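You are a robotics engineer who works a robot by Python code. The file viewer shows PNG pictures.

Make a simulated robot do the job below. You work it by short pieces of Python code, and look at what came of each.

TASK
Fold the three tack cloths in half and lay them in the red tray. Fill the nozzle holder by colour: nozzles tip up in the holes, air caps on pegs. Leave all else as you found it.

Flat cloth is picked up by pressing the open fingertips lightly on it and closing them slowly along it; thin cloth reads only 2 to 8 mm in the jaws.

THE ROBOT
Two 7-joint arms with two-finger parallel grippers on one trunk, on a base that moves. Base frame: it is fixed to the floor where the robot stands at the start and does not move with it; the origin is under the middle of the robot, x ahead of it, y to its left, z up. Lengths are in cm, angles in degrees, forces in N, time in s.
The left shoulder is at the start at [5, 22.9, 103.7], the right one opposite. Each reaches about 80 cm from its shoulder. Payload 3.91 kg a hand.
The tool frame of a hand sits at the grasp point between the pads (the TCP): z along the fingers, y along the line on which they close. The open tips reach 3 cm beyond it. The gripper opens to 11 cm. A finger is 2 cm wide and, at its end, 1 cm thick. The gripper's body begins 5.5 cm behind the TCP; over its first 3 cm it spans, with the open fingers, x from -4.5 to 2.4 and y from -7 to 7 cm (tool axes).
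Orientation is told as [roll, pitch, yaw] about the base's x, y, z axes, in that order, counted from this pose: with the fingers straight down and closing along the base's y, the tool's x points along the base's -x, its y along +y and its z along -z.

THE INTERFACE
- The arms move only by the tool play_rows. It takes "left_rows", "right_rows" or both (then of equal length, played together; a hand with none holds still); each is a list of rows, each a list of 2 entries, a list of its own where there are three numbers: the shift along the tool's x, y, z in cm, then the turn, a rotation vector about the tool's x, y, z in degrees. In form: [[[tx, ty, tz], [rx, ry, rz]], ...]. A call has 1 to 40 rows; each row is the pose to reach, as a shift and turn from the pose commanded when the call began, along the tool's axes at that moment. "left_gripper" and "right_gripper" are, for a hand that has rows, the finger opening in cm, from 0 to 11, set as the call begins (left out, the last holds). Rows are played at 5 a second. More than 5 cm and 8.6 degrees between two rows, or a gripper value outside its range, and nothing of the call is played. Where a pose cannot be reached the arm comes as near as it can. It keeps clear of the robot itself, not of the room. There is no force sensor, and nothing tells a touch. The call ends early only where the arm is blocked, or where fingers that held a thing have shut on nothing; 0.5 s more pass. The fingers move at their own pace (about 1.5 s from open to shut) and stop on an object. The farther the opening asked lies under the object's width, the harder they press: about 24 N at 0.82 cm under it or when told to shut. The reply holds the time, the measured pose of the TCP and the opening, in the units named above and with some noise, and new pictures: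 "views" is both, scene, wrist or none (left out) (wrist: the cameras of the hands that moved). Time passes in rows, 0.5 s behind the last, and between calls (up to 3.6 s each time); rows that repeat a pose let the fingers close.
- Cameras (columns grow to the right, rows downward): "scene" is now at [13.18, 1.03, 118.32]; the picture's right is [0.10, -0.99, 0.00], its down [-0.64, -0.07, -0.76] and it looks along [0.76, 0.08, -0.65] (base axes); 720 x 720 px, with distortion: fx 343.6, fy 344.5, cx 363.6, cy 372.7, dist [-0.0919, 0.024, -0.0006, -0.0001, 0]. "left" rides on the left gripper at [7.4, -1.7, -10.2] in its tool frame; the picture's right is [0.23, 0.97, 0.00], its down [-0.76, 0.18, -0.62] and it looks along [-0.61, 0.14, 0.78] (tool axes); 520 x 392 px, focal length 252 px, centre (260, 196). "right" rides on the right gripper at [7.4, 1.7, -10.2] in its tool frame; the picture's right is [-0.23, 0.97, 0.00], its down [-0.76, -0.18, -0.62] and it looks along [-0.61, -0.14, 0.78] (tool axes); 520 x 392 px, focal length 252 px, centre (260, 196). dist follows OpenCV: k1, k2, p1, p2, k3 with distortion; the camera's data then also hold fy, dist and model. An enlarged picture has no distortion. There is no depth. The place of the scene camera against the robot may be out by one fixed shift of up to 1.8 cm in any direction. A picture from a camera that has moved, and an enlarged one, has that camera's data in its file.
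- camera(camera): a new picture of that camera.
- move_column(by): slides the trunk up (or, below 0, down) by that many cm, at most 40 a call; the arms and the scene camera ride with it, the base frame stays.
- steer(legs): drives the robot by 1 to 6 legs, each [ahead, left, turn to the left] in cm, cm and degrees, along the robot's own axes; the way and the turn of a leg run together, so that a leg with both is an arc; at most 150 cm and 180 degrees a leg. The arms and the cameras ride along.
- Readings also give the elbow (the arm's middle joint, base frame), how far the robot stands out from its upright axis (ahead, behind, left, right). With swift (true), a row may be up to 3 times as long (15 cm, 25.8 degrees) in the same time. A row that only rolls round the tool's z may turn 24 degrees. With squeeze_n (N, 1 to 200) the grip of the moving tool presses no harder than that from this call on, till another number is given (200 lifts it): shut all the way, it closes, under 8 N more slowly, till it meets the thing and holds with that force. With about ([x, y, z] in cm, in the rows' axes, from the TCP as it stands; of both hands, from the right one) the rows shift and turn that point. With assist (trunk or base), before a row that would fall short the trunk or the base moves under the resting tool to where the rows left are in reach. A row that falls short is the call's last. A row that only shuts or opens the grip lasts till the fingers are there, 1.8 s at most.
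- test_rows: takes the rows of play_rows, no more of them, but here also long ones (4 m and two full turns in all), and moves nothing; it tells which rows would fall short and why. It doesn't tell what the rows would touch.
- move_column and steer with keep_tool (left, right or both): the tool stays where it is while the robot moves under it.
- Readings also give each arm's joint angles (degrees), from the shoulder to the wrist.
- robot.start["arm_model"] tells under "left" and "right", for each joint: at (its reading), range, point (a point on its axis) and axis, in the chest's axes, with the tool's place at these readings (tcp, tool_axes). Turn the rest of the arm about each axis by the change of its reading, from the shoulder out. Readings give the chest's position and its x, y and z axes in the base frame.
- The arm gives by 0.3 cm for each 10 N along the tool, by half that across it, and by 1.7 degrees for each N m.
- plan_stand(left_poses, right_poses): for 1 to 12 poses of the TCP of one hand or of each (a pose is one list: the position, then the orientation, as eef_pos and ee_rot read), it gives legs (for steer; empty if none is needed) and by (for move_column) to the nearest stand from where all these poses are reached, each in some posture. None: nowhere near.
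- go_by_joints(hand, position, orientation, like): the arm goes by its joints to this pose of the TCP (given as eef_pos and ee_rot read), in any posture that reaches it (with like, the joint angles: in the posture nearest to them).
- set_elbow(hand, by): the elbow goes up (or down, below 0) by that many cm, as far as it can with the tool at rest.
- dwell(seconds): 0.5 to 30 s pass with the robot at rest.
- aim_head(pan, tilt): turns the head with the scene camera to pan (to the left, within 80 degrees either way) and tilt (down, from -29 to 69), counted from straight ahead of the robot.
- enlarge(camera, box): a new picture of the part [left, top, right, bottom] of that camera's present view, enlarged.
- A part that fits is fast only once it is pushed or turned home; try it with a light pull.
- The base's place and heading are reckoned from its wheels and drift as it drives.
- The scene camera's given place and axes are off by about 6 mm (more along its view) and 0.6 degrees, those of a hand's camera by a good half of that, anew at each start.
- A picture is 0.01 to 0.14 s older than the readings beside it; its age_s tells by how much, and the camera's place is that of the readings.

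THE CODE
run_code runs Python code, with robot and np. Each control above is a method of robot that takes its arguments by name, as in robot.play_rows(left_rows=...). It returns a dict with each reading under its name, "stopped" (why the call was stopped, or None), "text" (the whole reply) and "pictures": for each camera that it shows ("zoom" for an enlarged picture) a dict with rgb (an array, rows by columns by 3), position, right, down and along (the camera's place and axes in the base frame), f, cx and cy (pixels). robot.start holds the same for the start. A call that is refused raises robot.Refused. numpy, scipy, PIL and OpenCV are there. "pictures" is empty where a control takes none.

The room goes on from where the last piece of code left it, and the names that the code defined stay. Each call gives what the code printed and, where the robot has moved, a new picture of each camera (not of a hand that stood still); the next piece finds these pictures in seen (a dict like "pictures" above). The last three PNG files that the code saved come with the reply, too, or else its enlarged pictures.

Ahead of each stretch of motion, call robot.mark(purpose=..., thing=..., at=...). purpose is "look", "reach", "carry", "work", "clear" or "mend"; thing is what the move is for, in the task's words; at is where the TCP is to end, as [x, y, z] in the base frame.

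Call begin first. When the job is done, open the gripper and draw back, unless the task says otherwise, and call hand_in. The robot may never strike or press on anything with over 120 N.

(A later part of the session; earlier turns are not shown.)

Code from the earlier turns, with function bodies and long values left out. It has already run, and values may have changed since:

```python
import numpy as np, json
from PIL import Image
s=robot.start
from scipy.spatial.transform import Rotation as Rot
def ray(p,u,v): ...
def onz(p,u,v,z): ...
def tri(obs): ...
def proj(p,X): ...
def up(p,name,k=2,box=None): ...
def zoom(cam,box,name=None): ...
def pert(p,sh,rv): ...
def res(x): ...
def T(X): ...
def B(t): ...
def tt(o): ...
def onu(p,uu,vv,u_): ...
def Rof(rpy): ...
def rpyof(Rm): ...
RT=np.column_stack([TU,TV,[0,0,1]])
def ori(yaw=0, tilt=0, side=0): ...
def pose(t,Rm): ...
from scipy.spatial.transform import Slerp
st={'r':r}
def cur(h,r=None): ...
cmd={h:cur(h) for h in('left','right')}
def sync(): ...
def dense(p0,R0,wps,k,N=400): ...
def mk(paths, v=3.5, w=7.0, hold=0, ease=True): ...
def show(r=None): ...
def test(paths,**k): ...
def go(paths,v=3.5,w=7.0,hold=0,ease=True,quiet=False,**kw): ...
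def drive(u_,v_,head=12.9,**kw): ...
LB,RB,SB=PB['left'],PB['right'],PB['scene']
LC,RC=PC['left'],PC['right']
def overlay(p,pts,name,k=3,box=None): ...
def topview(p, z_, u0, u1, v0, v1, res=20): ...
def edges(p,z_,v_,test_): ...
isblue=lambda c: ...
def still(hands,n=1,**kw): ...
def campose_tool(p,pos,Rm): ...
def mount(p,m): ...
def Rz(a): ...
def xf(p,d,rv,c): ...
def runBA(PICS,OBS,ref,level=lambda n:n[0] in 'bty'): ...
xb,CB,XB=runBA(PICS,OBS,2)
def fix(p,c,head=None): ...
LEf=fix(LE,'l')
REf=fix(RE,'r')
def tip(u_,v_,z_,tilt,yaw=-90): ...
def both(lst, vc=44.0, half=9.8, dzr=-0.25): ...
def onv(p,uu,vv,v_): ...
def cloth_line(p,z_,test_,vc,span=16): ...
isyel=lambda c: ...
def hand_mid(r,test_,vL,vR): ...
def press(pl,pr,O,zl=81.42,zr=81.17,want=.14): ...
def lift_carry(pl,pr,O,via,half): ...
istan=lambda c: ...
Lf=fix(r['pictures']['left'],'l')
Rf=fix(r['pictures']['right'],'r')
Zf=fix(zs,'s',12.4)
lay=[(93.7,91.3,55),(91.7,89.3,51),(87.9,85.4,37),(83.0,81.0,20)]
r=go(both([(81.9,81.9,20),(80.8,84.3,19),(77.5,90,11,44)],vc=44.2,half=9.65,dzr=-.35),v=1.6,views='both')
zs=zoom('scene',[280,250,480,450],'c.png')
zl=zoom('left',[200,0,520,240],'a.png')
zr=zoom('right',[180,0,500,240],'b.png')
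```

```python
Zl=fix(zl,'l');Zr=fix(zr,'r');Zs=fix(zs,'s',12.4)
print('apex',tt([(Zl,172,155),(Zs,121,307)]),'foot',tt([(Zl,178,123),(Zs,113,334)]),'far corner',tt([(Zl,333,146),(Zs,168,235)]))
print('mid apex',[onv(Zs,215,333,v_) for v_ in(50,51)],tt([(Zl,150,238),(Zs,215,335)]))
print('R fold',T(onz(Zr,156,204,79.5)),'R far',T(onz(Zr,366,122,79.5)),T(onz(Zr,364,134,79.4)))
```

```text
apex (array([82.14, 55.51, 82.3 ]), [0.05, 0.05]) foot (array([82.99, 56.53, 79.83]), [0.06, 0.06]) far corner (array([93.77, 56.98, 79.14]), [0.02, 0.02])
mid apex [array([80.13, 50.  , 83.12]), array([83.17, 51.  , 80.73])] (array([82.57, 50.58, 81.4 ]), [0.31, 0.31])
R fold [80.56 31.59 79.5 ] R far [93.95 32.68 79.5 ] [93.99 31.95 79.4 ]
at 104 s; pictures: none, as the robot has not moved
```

```python
robot.mark(purpose='work',thing='tan tack cloth',at=[float(a) for a in B([81,54.3,83.2])])
r=go({'left':[tip(83.5,54.2,87,16),tip(85,54.3,83.2,16),tip(83.4,54.3,81.5,12),tip(81.7,54.3,80.2,8)]},v=1.8,left_gripper=0,hold=1,views='both')
zl=zoom('left',[180,40,440,235],'a.png')
robot.mark(purpose='clear',thing='tan tack cloth',at=[float(a) for a in B([76,54,92])])
r=go({'left':[tip(81.3,54.3,84.5,8),tip(77,54.3,89.5,8)]},v=2.5,views='both')
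zs=zoom('scene',[280,250,480,450],'c.png');zl=zoom('left',[200,0,520,240],'b.png')
```

```text
t 106.5 stopped: None
left T [81.28 54.29 83.16] err [ 0.   -0.01 -0.01] rot [8.2, 0.0, -77.1] rerr [ 0.  -0.2 -0. ] open 0.0 j [105.3, 35.2, -117.4, 81.1, 99.9, -68.1, -47.0] elb [ 55.47  71.92 109.61]
right T [76.97 34.4  92.65] err [0.05 0.05 0.06] rot [11.0, -0.1, -76.8] rerr [-0.1 -0.   0.3] open 1.75 j [108.6, 6.4, -102.7, 74.4, -79.5, 80.7, -24.4] elb [ 58.8    8.16 113.11]
t 108.3 stopped: None
left T [76.58 54.3  92.44] err [-0.01  0.   -0.03] rot [8.2, 0.0, -77.0] rerr [ 0.  -0.2  0.1] open 0.0 j [117.2, 41.5, -114.6, 93.0, 103.8, -77.9, -42.5] elb [ 51.9   74.72 113.9 ]
right T [76.97 34.4  92.64] err [0.05 0.05 0.05] rot [11.0, -0.1, -76.8] rerr [-0.1 -0.   0.3] open 1.75 j [108.6, 6.4, -102.6, 74.4, -79.4, 80.8, -24.4] elb [ 58.81   8.18 113.01]
at 108 s; pictures: scene, left, a.png, c.png, b.png
```

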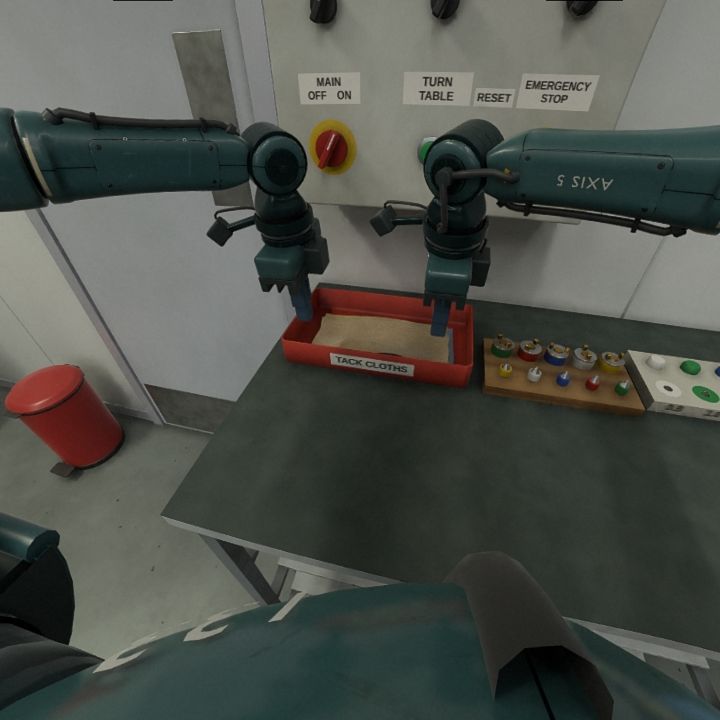

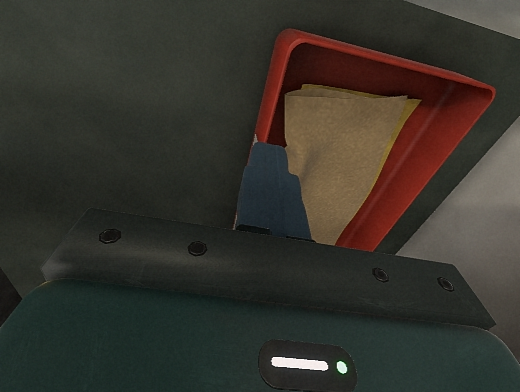

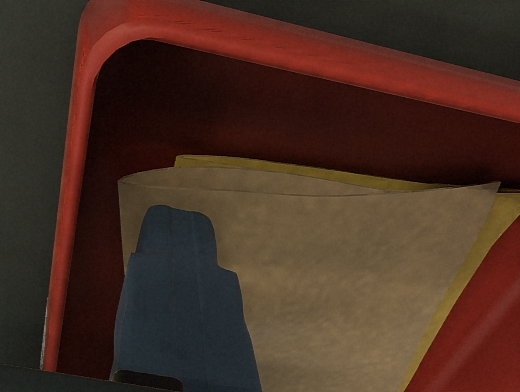

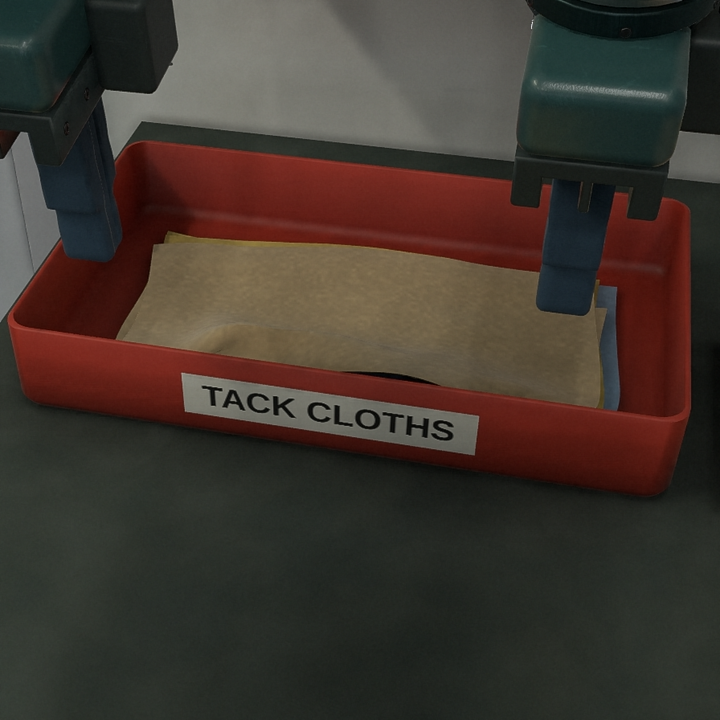

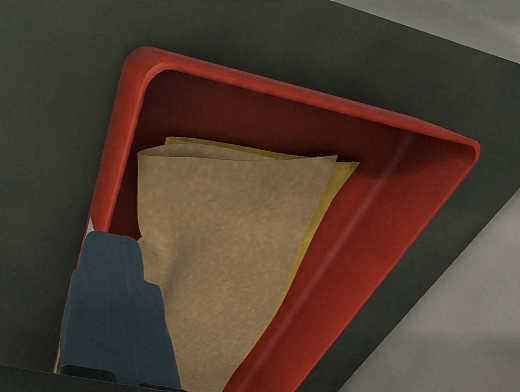

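```python
Z1=zoom('scene',[480,310,600,430],'a.png');Z2=zoom('scene',[560,320,680,440],'b.png');Z3=zoom('right',[310,150,400,230],'c.png')
```

```text
at 108 s; pictures: a.png, b.png, c.png
```

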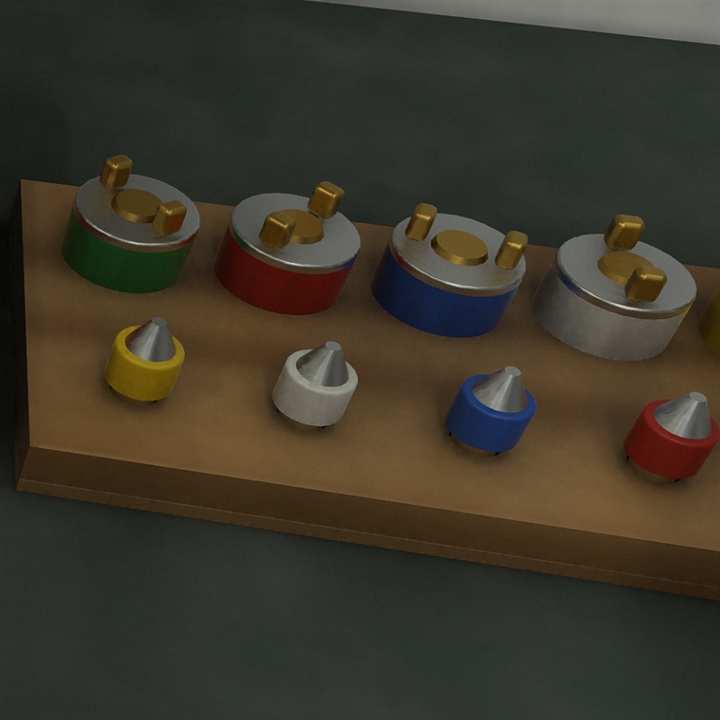

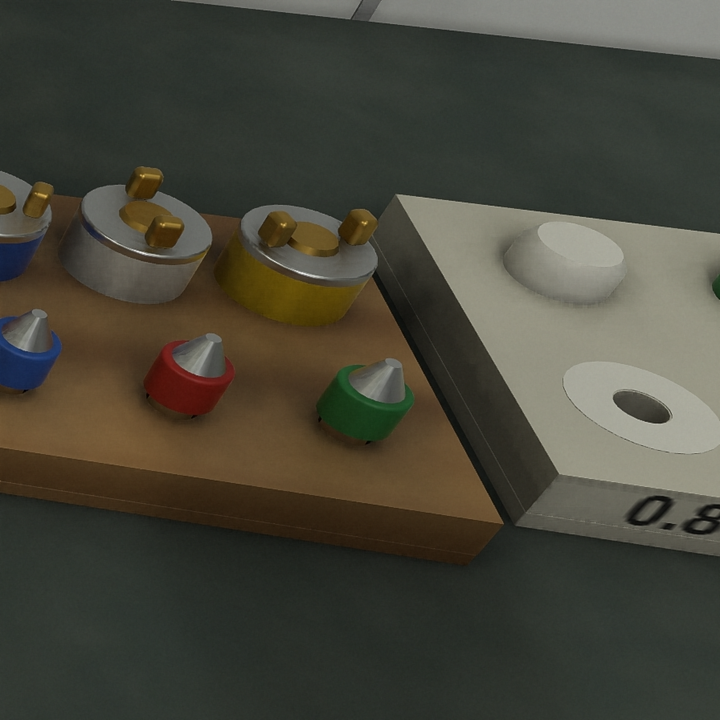

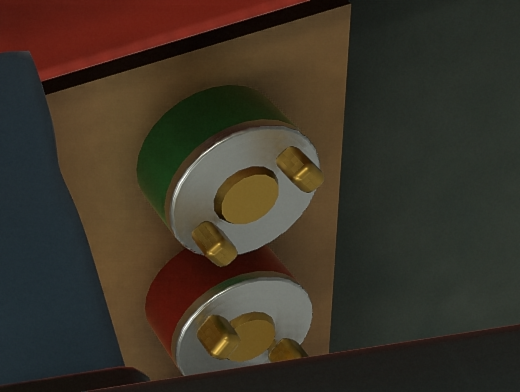

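```python
A1,A2,A3=fix(Z1,'s',12.4),fix(Z2,'s',12.4),fix(Z3,'r')
h2=lambda a,b:(a/2,b/2)
for n,o_ in dict(yellow=[(A1,158,321),(LEf,*h2(760,330))],white=[(A1,333,345),(LEf,*h2(723,396))],blue=[(A1,512,371),(LEf,*h2(694,445))],red=[(A1,698,397),(LEf,*h2(671,487)),(REf,427,52)],green=[(A2,393,363),(REf,418,103)]).items(): print('noz',n,tt(o_))
for n,o_ in dict(green=[(A1,138,203),(LEf,*h2(856,349)),(A3,249,195)],red=[(A1,298,225),(LEf,*h2(812,406)),(A3,251,336)],blue=[(A1,460,245),(LEf,*h2(775,455))],white=[(A1,626,266),(LEf,*h2(745,495))],yellow=[(A2,314,237),(REf,489,84)]).items(): print('cap',n,tt(o_))
print('block corners',tt([(A1,21,180),(A3,350,5),(LEf,460,150.5)]),tt([(A1,32,447),(LEf,360,129)]),tt([(A2,503,521),(REf,378,127)]))
print('holder corner',tt([(A2,558,473),(REf,392,133)]),'white hole',tt([(A2,641,406),(REf,422.5,159.5),(CB['LB'],443.5,136)]),'white peg',tt([(A2,581,243),(REf,484,153),(CB['LB'],496,151)]))
def width(p,a,b,X):
    d=(B(X)-p['position'])@p['along'];return np.hypot(a[0]-b[0],a[1]-b[1])*d/p['f']
print('cap dia',width(A1,(76,204),(200,217),[88,24,82.5]),'noz dia',width(A1,(108,355),(184,362),[82.5,24,82]))
print('hole',T(onz(A2,613,399,80.4)),T(onz(A2,671,414,80.4)))
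up(LC,'a.png',8,(420,140,520,290));up(RB,'b.png',8,(410,0,520,125))
```

```text
noz yellow (array([81.  , 22.88, 82.66]), [0.15, 0.15])
noz white (array([81.05, 18.14, 82.71]), [0.02, 0.02])
noz blue (array([81.3 , 13.43, 82.43]), [0.06, 0.06])
noz red (array([81.21,  8.85, 82.36]), [0.16, 0.29, 0.34])
noz green (array([80.19,  4.87, 83.31]), [0.03, 0.03])
cap green (array([87.23, 22.82, 82.3 ]), [0.08, 0.09, 0.1])
cap red (array([87.32, 18.16, 82.18]), [0.08, 0.1, 0.06])
cap blue (array([87.51, 13.46, 82.07]), [0.02, 0.02])
cap white (array([87.67,  8.83, 81.94]), [0.04, 0.04])
cap yellow (array([86.53,  4.77, 82.75]), [0.03, 0.03])
block corners (array([90.64, 25.69, 80.31]), [0.05, 0.06, 0.09]) (array([78.11, 25.62, 79.97]), [0.0, 0.0]) (array([77.79,  1.6 , 80.3 ]), [0.07, 0.07])
holder corner (array([78.75,  0.87, 81.49]), [0.36, 0.36]) white hole (array([83.06, -3.74, 80.69]), [0.06, 0.01, 0.06]) white peg (array([88.83, -3.6 , 82.05]), [0.11, 0.07, 0.12])
cap dia 3.846371060356957 noz dia 2.2089800700447144
hole [83.66 -3.4  80.4 ] [83.34 -4.76 80.4 ]
at 108 s; pictures: a.png, b.png
```

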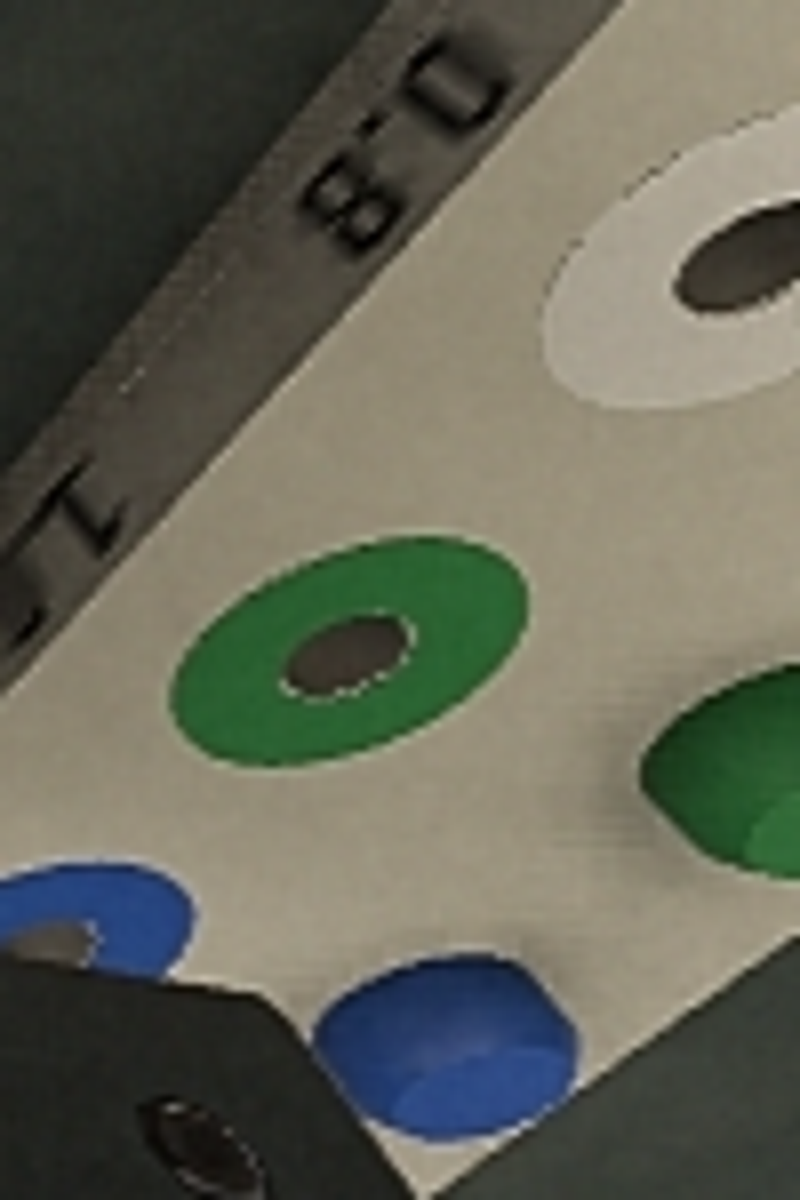

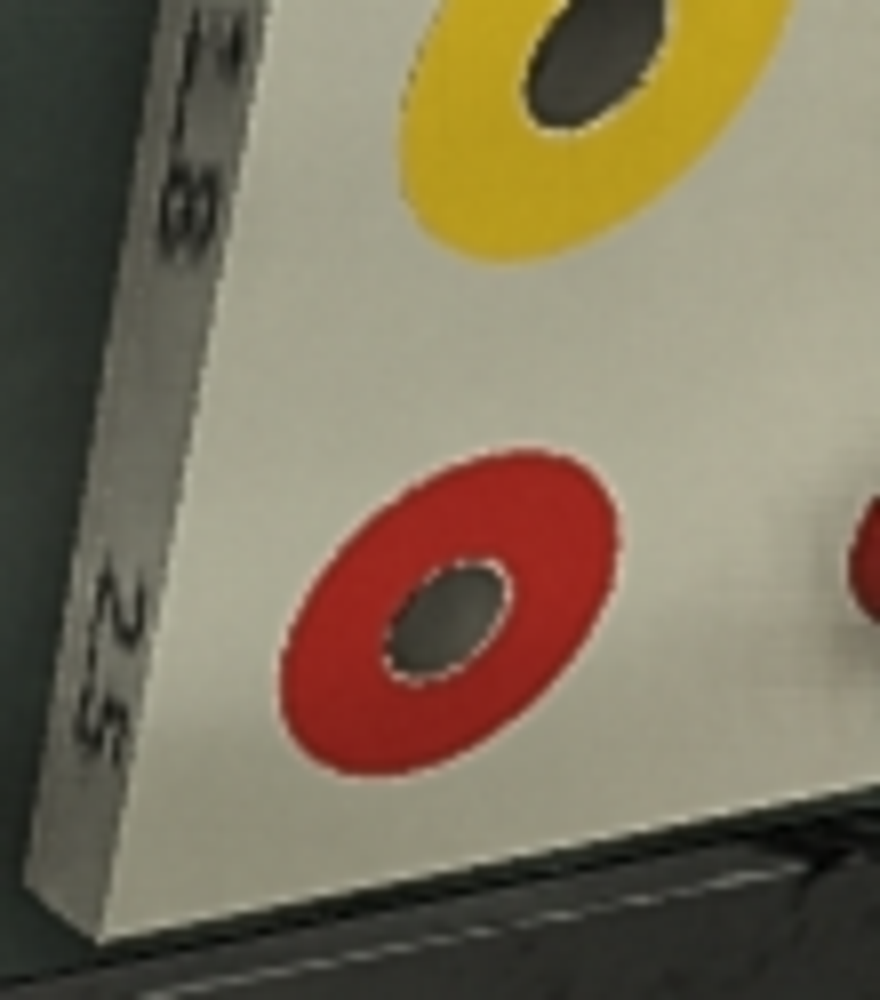

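```python
def orp(phi=30,lam=28):
    p,l=np.radians(phi),np.radians(lam)
    z=np.array([np.sin(p)*np.sin(l),np.cos(p)*np.sin(l),-np.cos(l)]);xx=np.array([np.sin(p)*np.cos(l),np.cos(p)*np.cos(l),np.sin(l)])
    return RT@np.column_stack([xx,np.cross(z,xx),z])
OP=orp()
def tp(u_,v_,z_,Rm=OP,xo=0.0):
    # TCP pose that puts the fingertip-edge point (xo,0,3) at (u,v,z)
    return (B([u_,v_,z_])-Rm@np.array([xo,0,3.]),Rm)
keys=[(81,22.9,80.7),(81,22.9,87),(87.3,22.9,80.7),(87.3,22.9,85),(81,4.4,80.7),(83.2,-27,81),(83.2,-27,87),(88.9,-27,81),(88.9,-27,86),(88.9,-3.8,81)]
for su,sv in((25,10.4),(27,10.4)):
    d=B([su-24.95,sv-32.77,0])
    ps=[[float(a) for a in np.r_[tp(*k)[0]-d,rpyof(OP)]] for k in keys]
    print(su,sv,robot.plan_stand(right_poses=ps)['text'])
park=(B([24.95+31,32.77+25,104]),ori(-90))
paths={'left':[(B([66,56,99]),ori(-90,4)),park],'right':[tip(76,31,91,8),tp(78,26.8,89.5)]}
t=test(paths,v=4)
```

```text
25 10.4 legs: [[0.0, -7.5, 0.0], [0.0, 0.0, 30.0]]
by: 0.0
27 10.4 legs: [[0.0, -7.5, 0.0], [0.0, 0.0, 30.0]]
by: 0.0
11 rows: every row is in reach
at 108 s; pictures: scene
```

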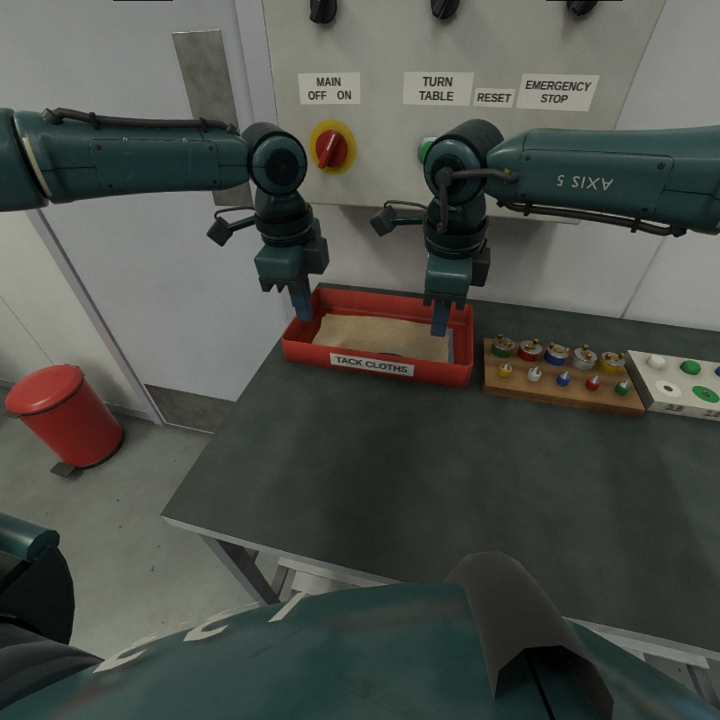

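```python
x0,y0,h0=st['r']['robot x, y, heading'];c0=np.array([x0,y0,0]);h0=12.4
def reach_from(su,sv,hd,keys,Rm=OP):
    Q=Rz(h0-hd);c=B([su,sv,0])
    ps=[[float(a) for a in np.r_[Q@(tp(*k,Rm)[0]-c)+c0,rpyof(Q@Rm)]] for k in keys]
    return robot.plan_stand(right_poses=ps)['text'].replace('\n',' ')
for su,sv,hd in((29,10.4,12.9),(25,8,27.9),(26.5,8,27.9),(24,6,32.9),(25.5,6,32.9),(25.5,3,32.9),(25.5,9,32.9)):
    print(su,sv,hd,reach_from(su,sv,hd,keys))
am=s['arm_model']['right'];Pn=np.array(am['point']);print(np.linalg.norm(Pn[3]-Pn[1]),np.linalg.norm(Pn[5]-Pn[3]))
```

```text
29 10.4 12.9 legs: [[0.0, 0.0, 30.0]] by: 0.0
25 8 27.9 legs: [[0.0, 0.0, 15.0]] by: 0.0
26.5 8 27.9 legs: [[0.0, 0.0, 15.0]] by: 0.0
24 6 32.9 legs: [[0.0, 0.0, 15.0]] by: 0.0
25.5 6 32.9 legs: [[0.0, 0.0, 15.0]] by: 0.0
25.5 3 32.9 legs: [[0.0, 0.0, 15.0]] by: 0.0
25.5 9 32.9 legs: [[0.0, -7.5, 0.0], [0.0, 0.0, 15.0]] by: 0.0
31.065907358388873 30.064775069838788
at 108 s; pictures: scene
```

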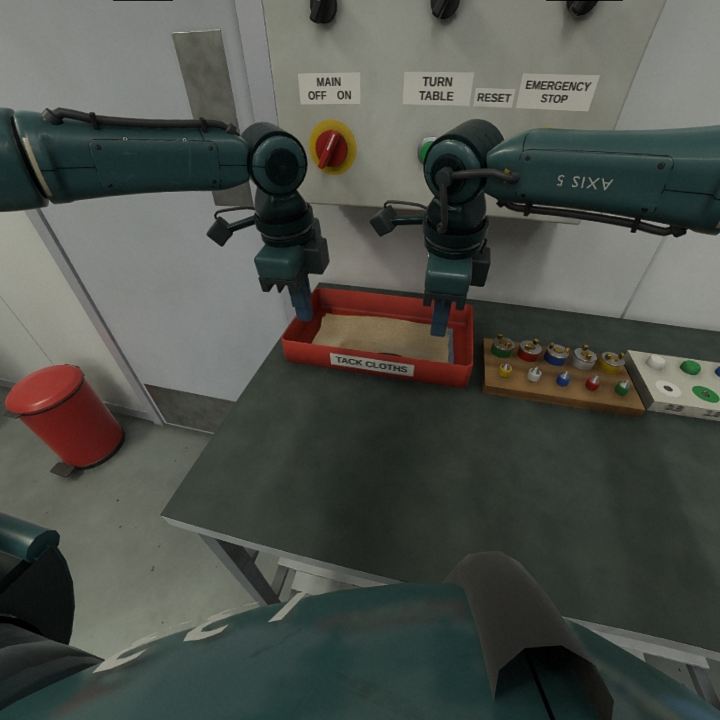

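```python
def fk(h,q):
    m=s['arm_model'][h];Rm=np.eye(3);t=np.zeros(3);pts=[]
    for p,a,q0,qi in zip(m['point'],m['axis'],m['at'],q):
        p=np.array(p);pts.append(Rm@p+t);Q=Rot.from_rotvec(np.array(a)/np.linalg.norm(a)*np.radians(qi-q0)).as_matrix()
        t=Rm@(p-Q@p)+t;Rm=Rm@Q
    return Rm@np.array(m['tcp'])+t,Rm@np.array(m['tool_axes']).T,np.array(pts)
q=np.array(st['r']['right_joint angles'])
for e in(2,10,20,30,40,50,69):
    q[3]=e;_,_,pts=fk('right',q);print(e,np.linalg.norm(pts[5]-pts[1]).round(1),end='; ')
def test_from(su,sv,hd,keys,Rm=OP):
    Q=Rz(h0-hd);c=B([su,sv,0]);p0,R0=cmd['right'];rows=[];ds=[]
    sh=c+Rz(hd)@np.array([5,-22.9,103.6])
    for k in keys:
        p=tp(*k,Rm)[0];ds.append(np.linalg.norm(p-19*Rm[:,2]-sh));p=Q@(p-c)+c0
        rows.append([[float(a) for a in R0.T@(p-p0)],[float(a) for a in Rot.from_matrix(R0.T@Q@Rm).as_rotvec(degrees=True)]])
    print(su,sv,hd,np.round(ds,1),robot.test_rows(right_rows=rows)['text'])
print()
test_from(27,10.4,12.9,keys);test_from(25,8,27.9,keys);test_from(25.5,7,32.9,keys)
```

```text
2 61.1; 10 61.1; 20 60.8; 30 60.0; 40 58.7; 50 57.0; 69 52.5; 
27 10.4 12.9 [51.3 51.3 56.8 56.7 44.7 51.8 51.7 56.9 56.8 51.8] every row is in reach
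25 8 27.9 [48.3 48.3 53.7 53.6 41.1 48.3 48.3 53.4 53.3 48.1] every row is in reach
25.5 7 32.9 [46.5 46.4 51.7 51.6 38.9 46.3 46.3 51.3 51.3 45.8] every row is in reach
at 108 s; pictures: scene
```

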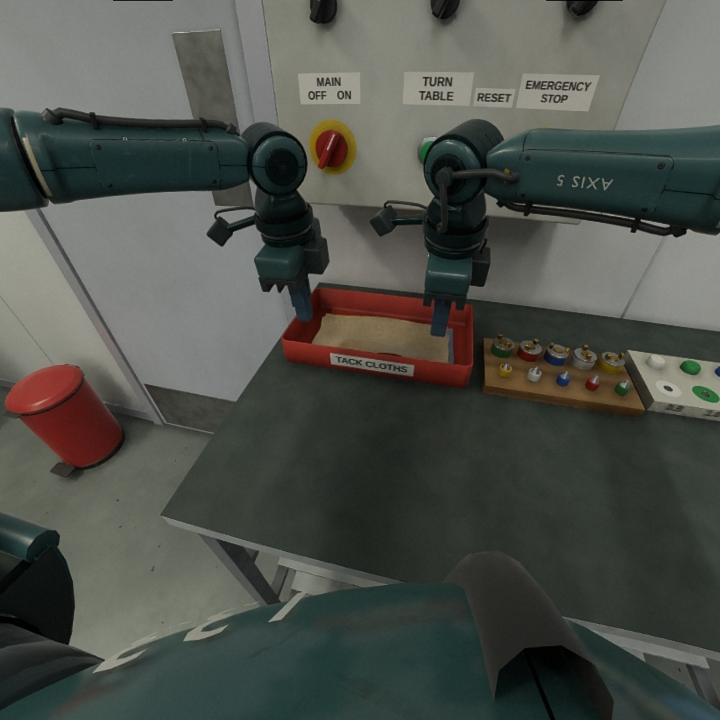

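```python
su,sv,hd=25,8,27.9
Q=Rz(h0-hd);c=B([su,sv,0]);pr=tp(79,4.4,89)
rr=(Q@(pr[0]-c)+c0,Q@OP);print(T(rr[0]))
robot.mark(purpose='reach',thing='green nozzle',at=[float(a) for a in tp(81,4.4,80.7)[0]])
mid=(B([74,25,94]),Slerp([0,1],Rot.from_matrix([cmd['right'][1],rr[1]]))(.45).as_matrix())
paths={'left':[(B([66,56,99]),ori(-90,4)),park],'right':[mid,rr]}
t=test(paths,v=4)
if t.get('every row is in reach') is not None and 'every row is in reach' in t['text']:
    r=go(paths,v=4,left_gripper=4.0,right_gripper=3.6,views='both')
    up(r['pictures']['left'],'a.png');PG=r['pictures']
```

```text
[75.02 13.88 91.65]
10 rows: every row is in reach
t 110.8 stopped: None
left T [ 55.94  57.8  103.97] err [-0.01  0.03 -0.03] rot [0.2, -0.2, -77.1] rerr [-0.2 -0.2  0. ] open 3.99 j [140.6, 63.2, -106.2, 122.8, 124.6, -102.3, -29.2] elb [ 40.31  82.39 115.31]
right T [75.04 13.91 91.67] err [0.01 0.03 0.02] rot [0.0, 28.1, -122.6] rerr [ 0.07 -0.07 -0.  ] open 3.56 j [107.3, 54.3, -103.1, 106.5, -83.3, 60.3, 6.9] elb [ 48.   -14.29 108.99]
at 111 s; pictures: scene, right, left, a.png
```

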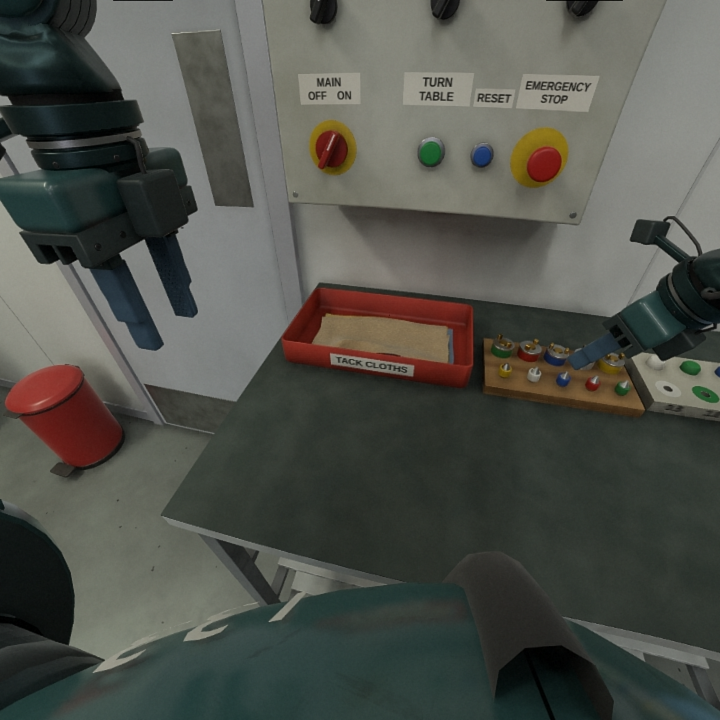

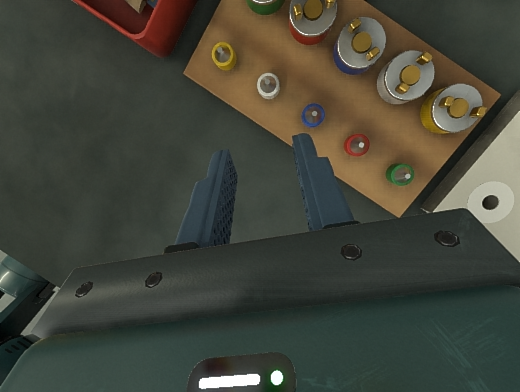

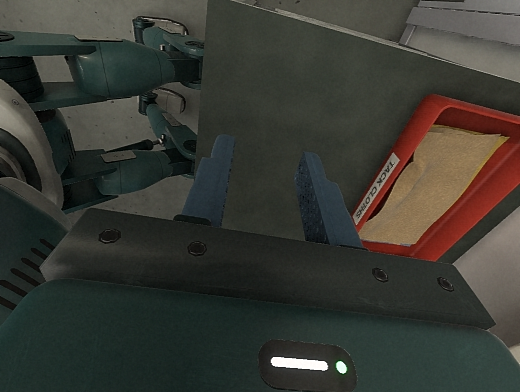

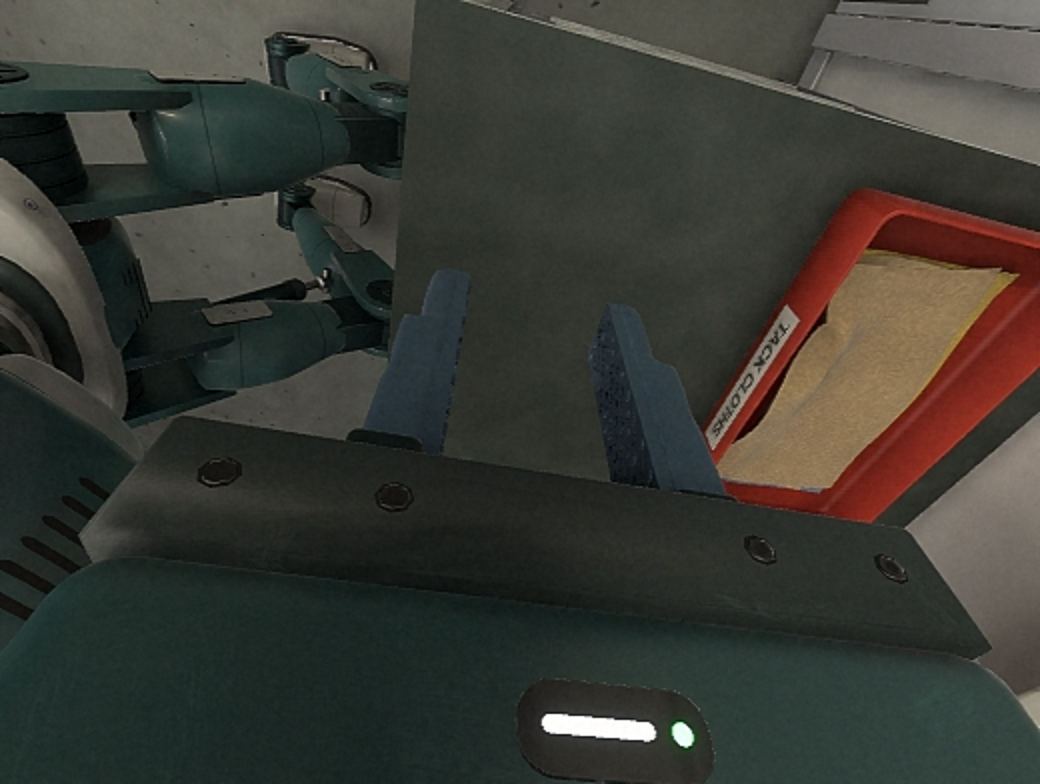

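```python
G0=zoom('right',[180,0,520,256])
r=drive(su,sv,hd)
r=robot.aim_head(pan=-22,tilt=40);st['r']=r;sync();show();HD3=np.degrees(np.arctan2(r['chest axes'][0][1],r['chest axes'][0][0]));print(HD3)
G1=zoom('right',[90,0,430,256],'a.png');SG=r['pictures']['scene']
RG=robot.camera(camera='right')['pictures']['right'];up(RG,'b.png')
```

```text
base T [24.72  8.62  0.  ] 27.9 None
t 113.4 stopped: None
left T [ 48.29  40.92 103.94] err [0. 0. 0.] rot [0.1, -0.2, -61.5] rerr [-0.  0.  0.] open 3.99 j [140.5, 63.1, -106.3, 122.8, 124.6, -102.3, -29.2] elb [ 26.55  60.39 115.4 ]
right T [78.43  3.77 91.66] err [0. 0. 0.] rot [0.0, 28.1, -107.0] rerr [-0.  0. -0.] open 3.56 j [107.4, 54.2, -103.1, 106.4, -83.3, 60.4, 6.8] elb [ 59.97 -30.55 108.98]
t 114.8 stopped: None
left T [ 48.29  40.95 103.94] err [0. 0. 0.] rot [0.1, -0.2, -61.5] rerr [-0.  0.  0.] open 3.99 j [140.5, 63.1, -106.3, 122.7, 124.6, -102.3, -29.2] elb [ 26.58  60.48 115.39]
right T [78.41  3.78 91.66] err [0. 0. 0.] rot [0.0, 28.0, -107.0] rerr [ 0. -0.  0.] open 3.56 j [107.4, 54.2, -103.1, 106.4, -83.3, 60.4, 6.9] elb [ 59.97 -30.55 108.98]
28.000028927334004
at 115 s; pictures: scene, right, left, a.png, b.png
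```

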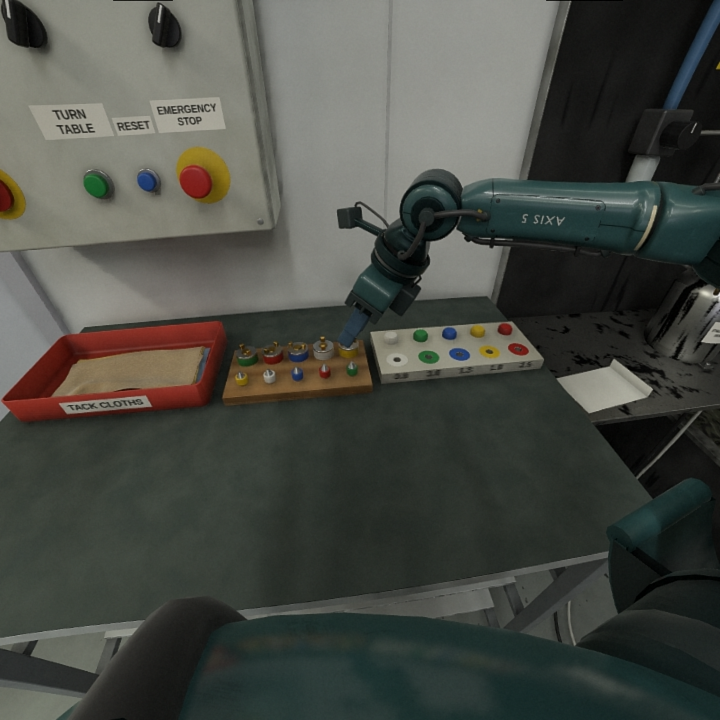

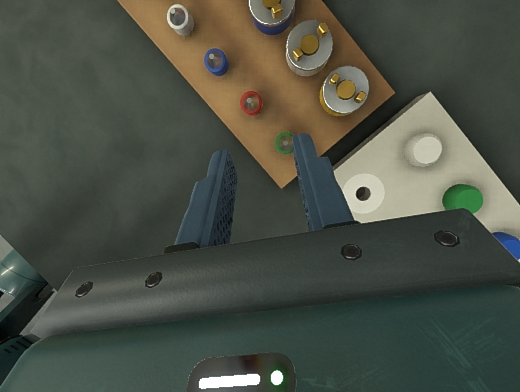

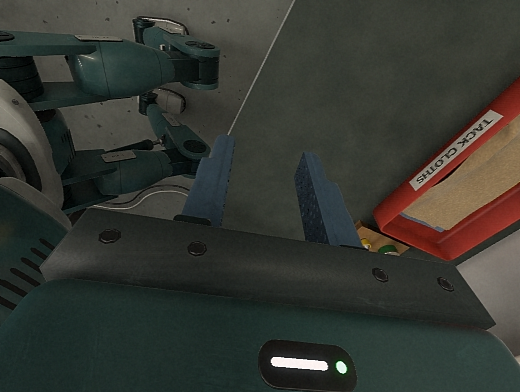

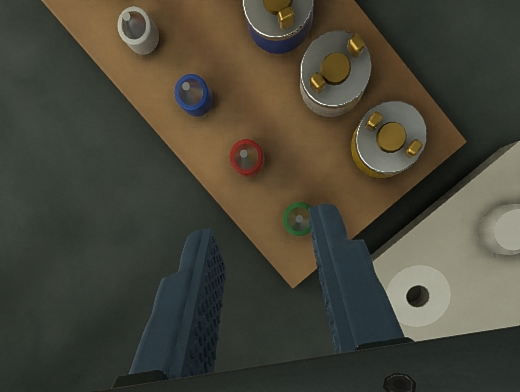

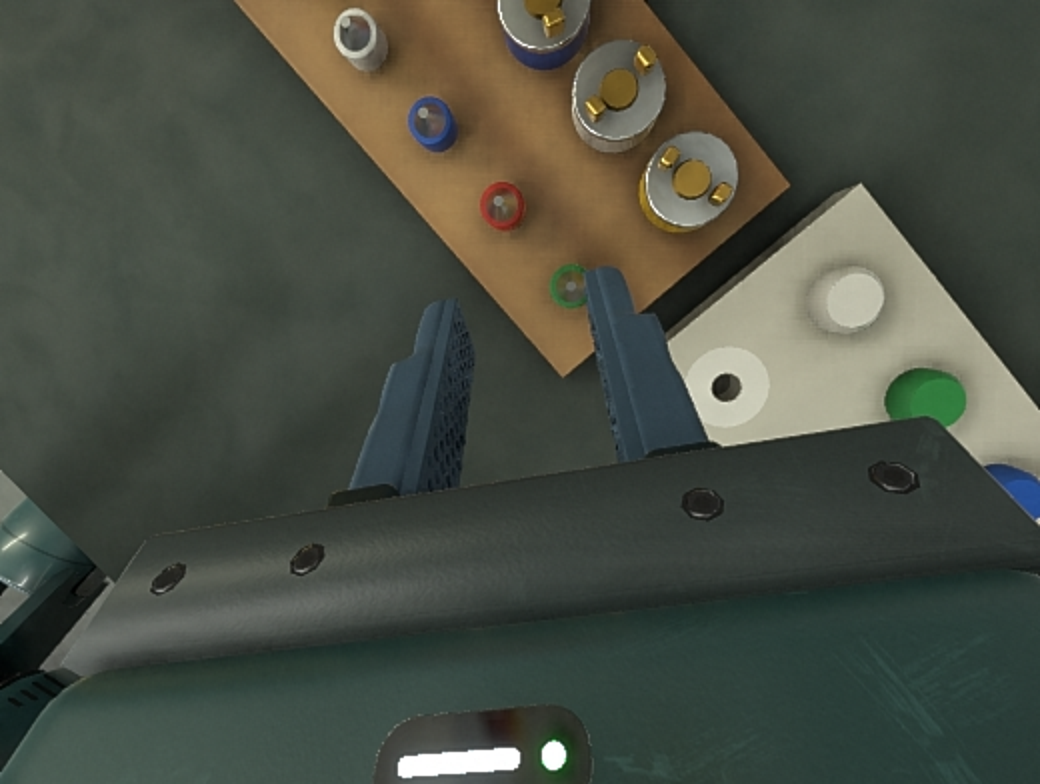

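```python
def mosaic(zs,name,cols=2):
    ims=[z['rgb'] if isinstance(z,dict) else z for z in zs]
    while len(ims)%cols: ims.append(np.zeros_like(ims[0]))
    Image.fromarray(np.vstack([np.hstack(ims[i:i+cols]) for i in range(0,len(ims),cols)])).save(name)
Ha=zoom('right',[160,0,280,90]);Hb=zoom('right',[220,80,340,170]);Hc=zoom('right',[280,10,400,100]);Hd=zoom('right',[330,120,450,210])
mosaic([Ha,Hb,Hc,Hd],'a.png')
Sa=zoom('scene',[220,300,380,460],'b.png');Sb=zoom('scene',[370,280,550,460],'c.png')
```

```text
at 115 s; pictures: a.png, b.png, c.png
```

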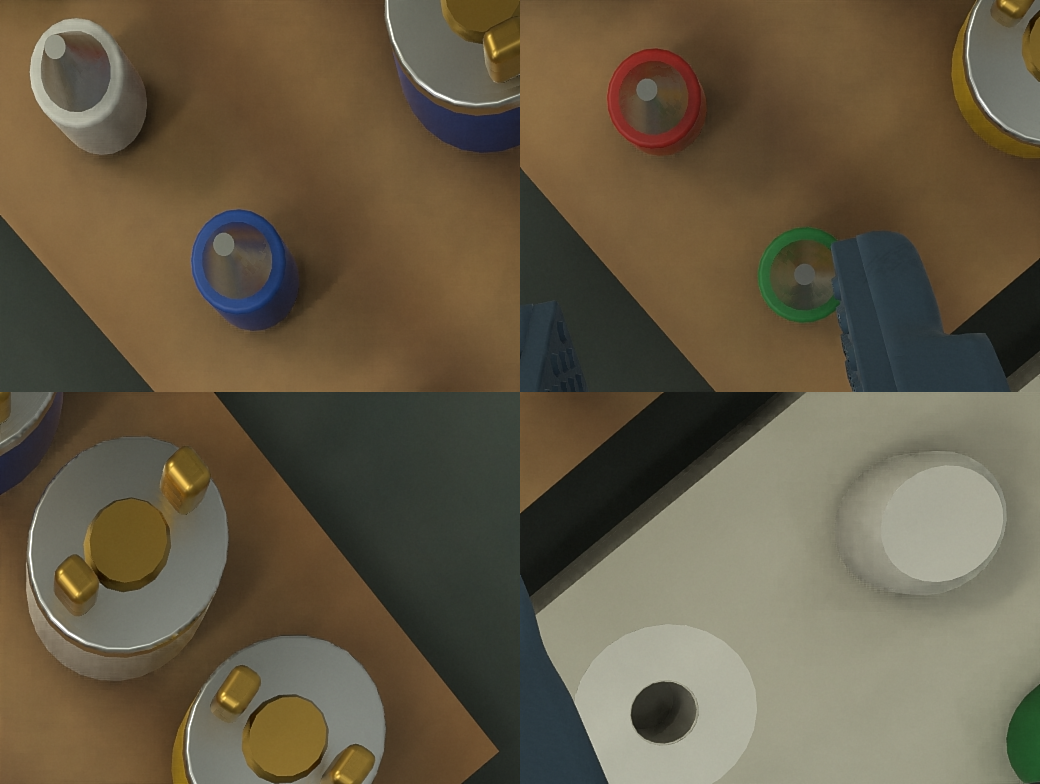

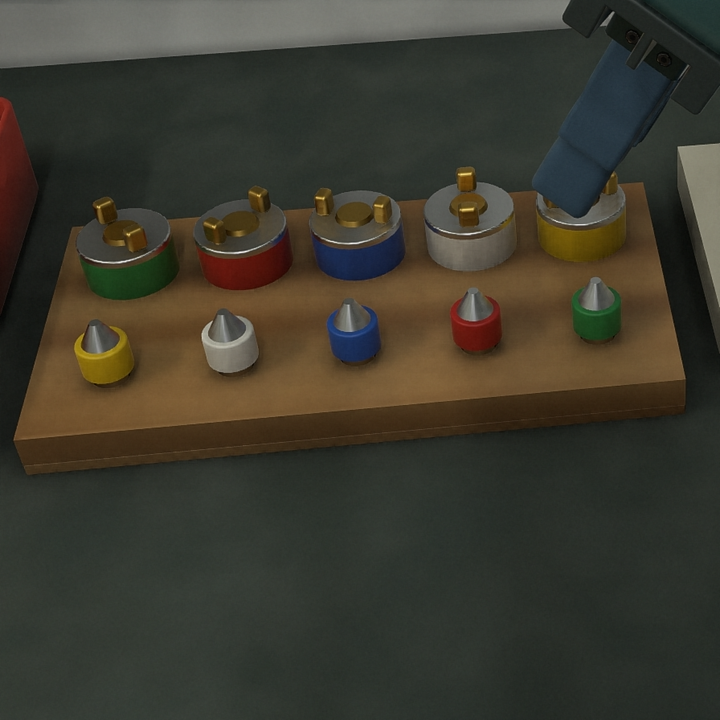

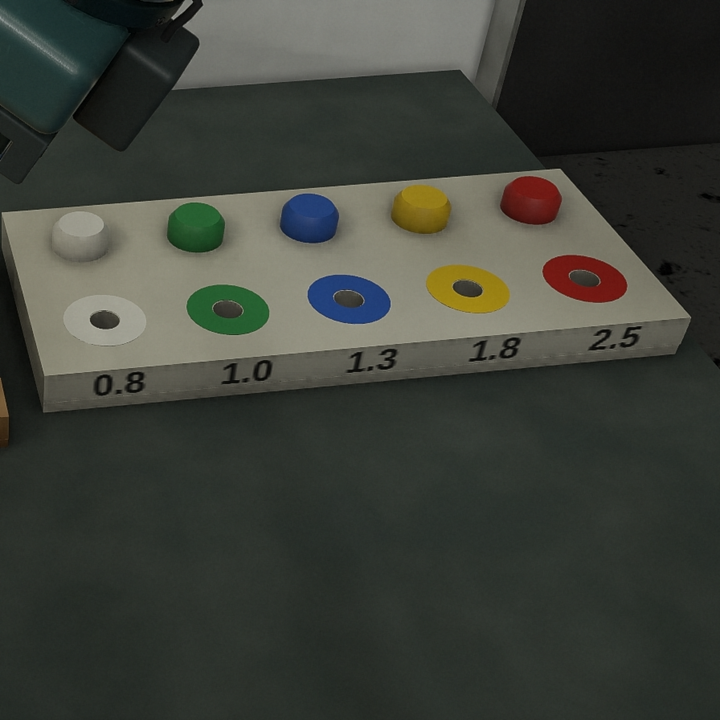

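```python
fr=lambda p:fix(p,'r');fs=lambda p:fix(p,'s',28.0)
ha,hb,hc,hd_,sa,sb=fr(Ha),fr(Hb),fr(Hc),fr(Hd),fs(Sa),fs(Sb)
for n,o_ in dict(white=[(ha,54.5,47),(sa,222.5,312)],blue=[(ha,223.5,244),(sa,348,301.5)],red=[(hb,127,89.5),(sa,473,291)],green=[(hb,284.5,274.5),(sa,596,280.5)],capw=[(hc,128,148),(sa,468,203)],blk=[(hc,499,359),(sa,643,183)],hole=[(hd_,144,320),(sb,104.5,319.5)],peg=[(hd_,422,131),(sb,79,222)]).items(): print(n,tt(o_))
g=T(onz(hb,284.5,274.5,82.8));print(g, T(hb['position']))
print('hole dia',np.linalg.norm(onz(hd_,110,320,80.5)-onz(hd_,177,318,80.5)),'body dia',2*np.linalg.norm(onz(hb,238,274.5,81.8)-onz(hb,284.5,274.5,81.8)))
r=go({'right':[tp(g[0],g[1],84.3,xo=-.3)]},v=2)
Ia=zoom('right',[200,105,320,195]);Ib=zoom('right',[140,15,260,105]);Ic=zoom('right',[290,20,410,110]);Id=zoom('right',[330,130,450,220]);Ie=zoom('right',[400,100,520,190])
mosaic([Ia,Ib,Ic,Id,Ie],'a.png')
```

```text
white (array([80.88, 18.22, 82.86]), [0.0, 0.0])
blue (array([80.86, 13.72, 82.88]), [0.01, 0.01])
red (array([80.84,  9.18, 82.91]), [0.05, 0.05])
green (array([80.8 ,  4.66, 82.93]), [0.08, 0.08])
capw (array([87.07,  9.15, 82.47]), [0.04, 0.04])
blk (array([90.48,  1.65, 80.37]), [0.07, 0.07])
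hole (array([83.11, -3.46, 80.8 ]), [0.08, 0.08])
peg (array([88.94, -3.37, 82.23]), [0.06, 0.06])
[80.81  4.73 82.8 ] [ 80.62   4.62 104.12]
hole dia 1.3761801804624687 body dia 1.8526578888516045
t 116.3 stopped: None
left T [ 48.29  40.95 103.94] err [0. 0. 0.] rot [0.1, -0.2, -61.5] rerr [-0.  0.  0.] open 3.99 j [140.5, 63.1, -106.3, 122.7, 124.6, -102.3, -29.2] elb [ 26.58  60.48 115.39]
right T [80.29  3.73 87.05] err [ 0.05 -0.01 -0.04] rot [0.0, 28.1, -107.0] rerr [ 0.09 -0.05  0.1 ] open 3.56 j [101.5, 52.8, -104.6, 102.6, -86.4, 55.3, 4.4] elb [ 60.88 -29.83 107.12]
at 116 s; pictures: scene, right, a.png
```

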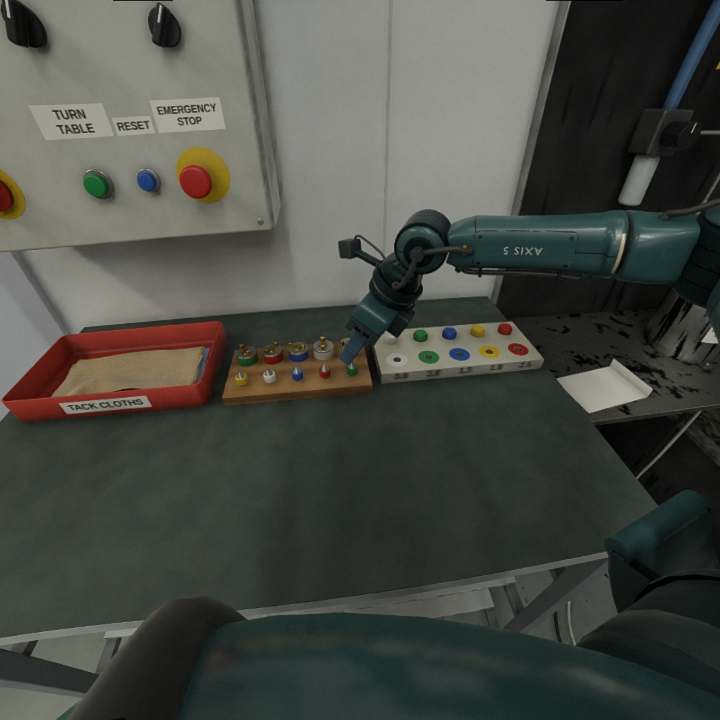

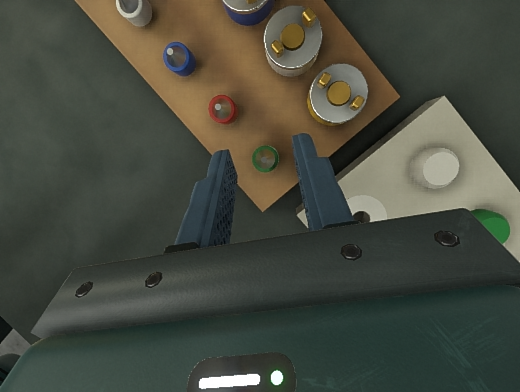

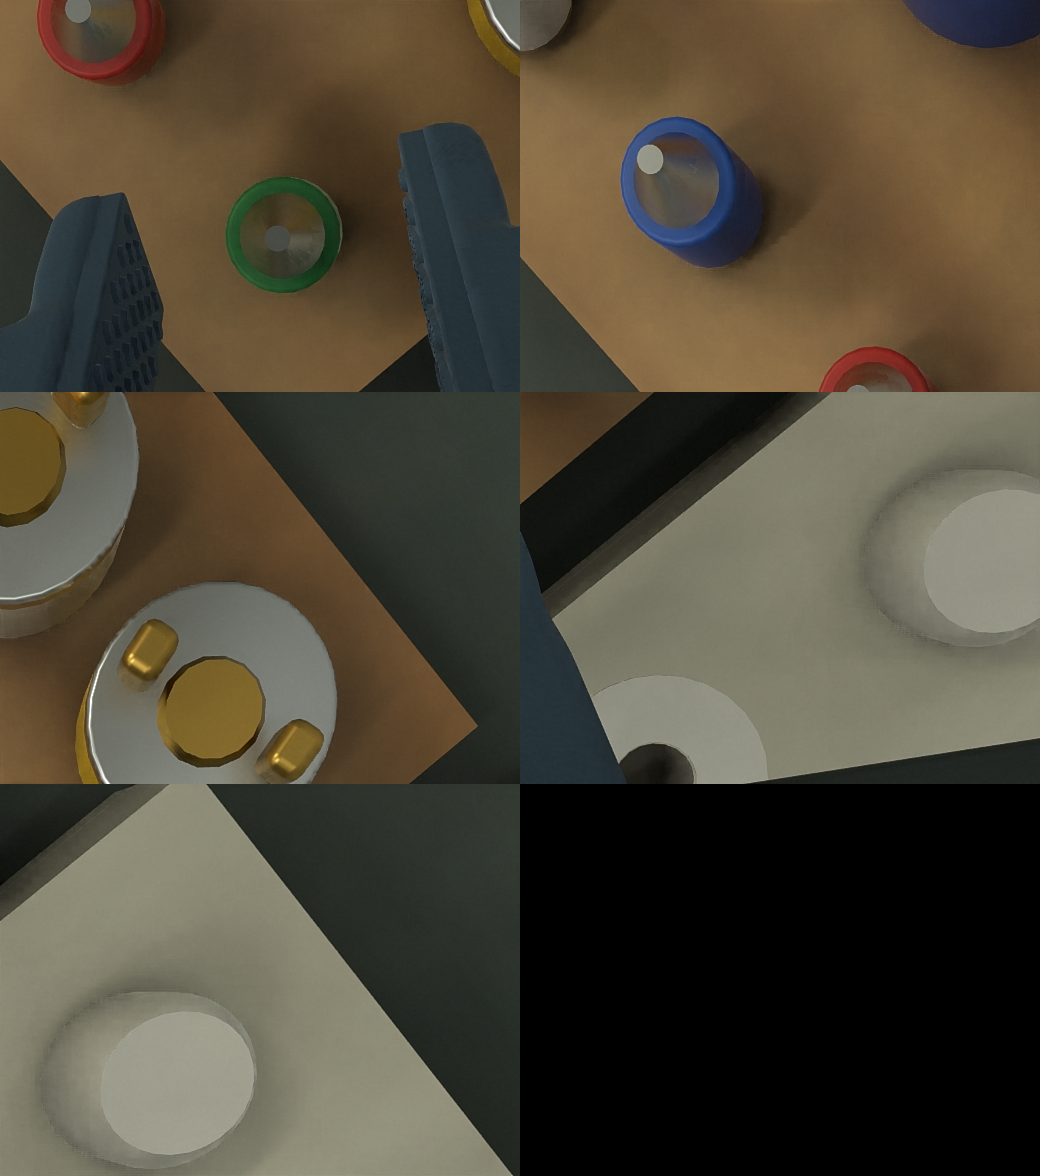

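```python
ia,ib,ic,ie=fr(Ia),fr(Ib),fr(Ic),fr(Ie)
print('blue tip',tt([(ha,223.5,244),(ib,130,159)]),'blue ring',tt([(ha,238,260),(ib,157.5,180)]))
print('red tip',tt([(hb,127,89.5),(ia,78,10)]),'green tip',tt([(hb,284.5,274.5),(ia,277,238)]))
print('block',tt([(hc,499,359),(ic,478,334)]),'peg',tt([(hd_,422,131),(ie,178,299)]),'cap disc',tt([(hc,287,342),(ic,213,317)]))
print(T(onz(ia,277,238,82.9)),T(onz(ia,283,235,81.9)))
# vertical profile of the blue nozzle and blue cap from the scene zoom
def zat(p,uu,vv,u_): return onu(p,uu,vv,u_)[2]
print('noz tip',zat(sa,348,301.5,80.86),'body top front',zat(sa,354,337,80.86-.93),'body bottom front',zat(sa,355,362,80.86-.93),'block front edge',onu(sa,355,408,78.0))
print('cap top front',zat(sa,356,247,87.07-1.92),'cap bottom front',zat(sa,359,277,87.07-1.92))
up(Sa,'a.png',5,(280,170,430,380))
```

```text
blue tip (array([80.9 , 13.88, 82.61]), [0.04, 0.04]) blue ring (array([80.92, 13.87, 81.7 ]), [0.04, 0.04])
red tip (array([80.86,  9.33, 82.57]), [0.03, 0.03]) green tip (array([80.82,  4.77, 82.21]), [0.04, 0.04])
block (array([91.57,  1.41, 77.81]), [0.02, 0.02]) peg (array([89.38, -3.71, 81.13]), [0.02, 0.02]) cap disc (array([87.31,  4.75, 81.74]), [0.02, 0.02])
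[80.89  4.8  82.9 ] [80.89  4.79 81.9 ]
noz tip 82.87644428678198 body top front 81.94120838747759 body bottom front 80.73560696320871 block front edge [78.   13.75 80.2 ]
cap top front 82.14288848745343 cap bottom front 80.65776320413823
at 116 s; pictures: a.png
```

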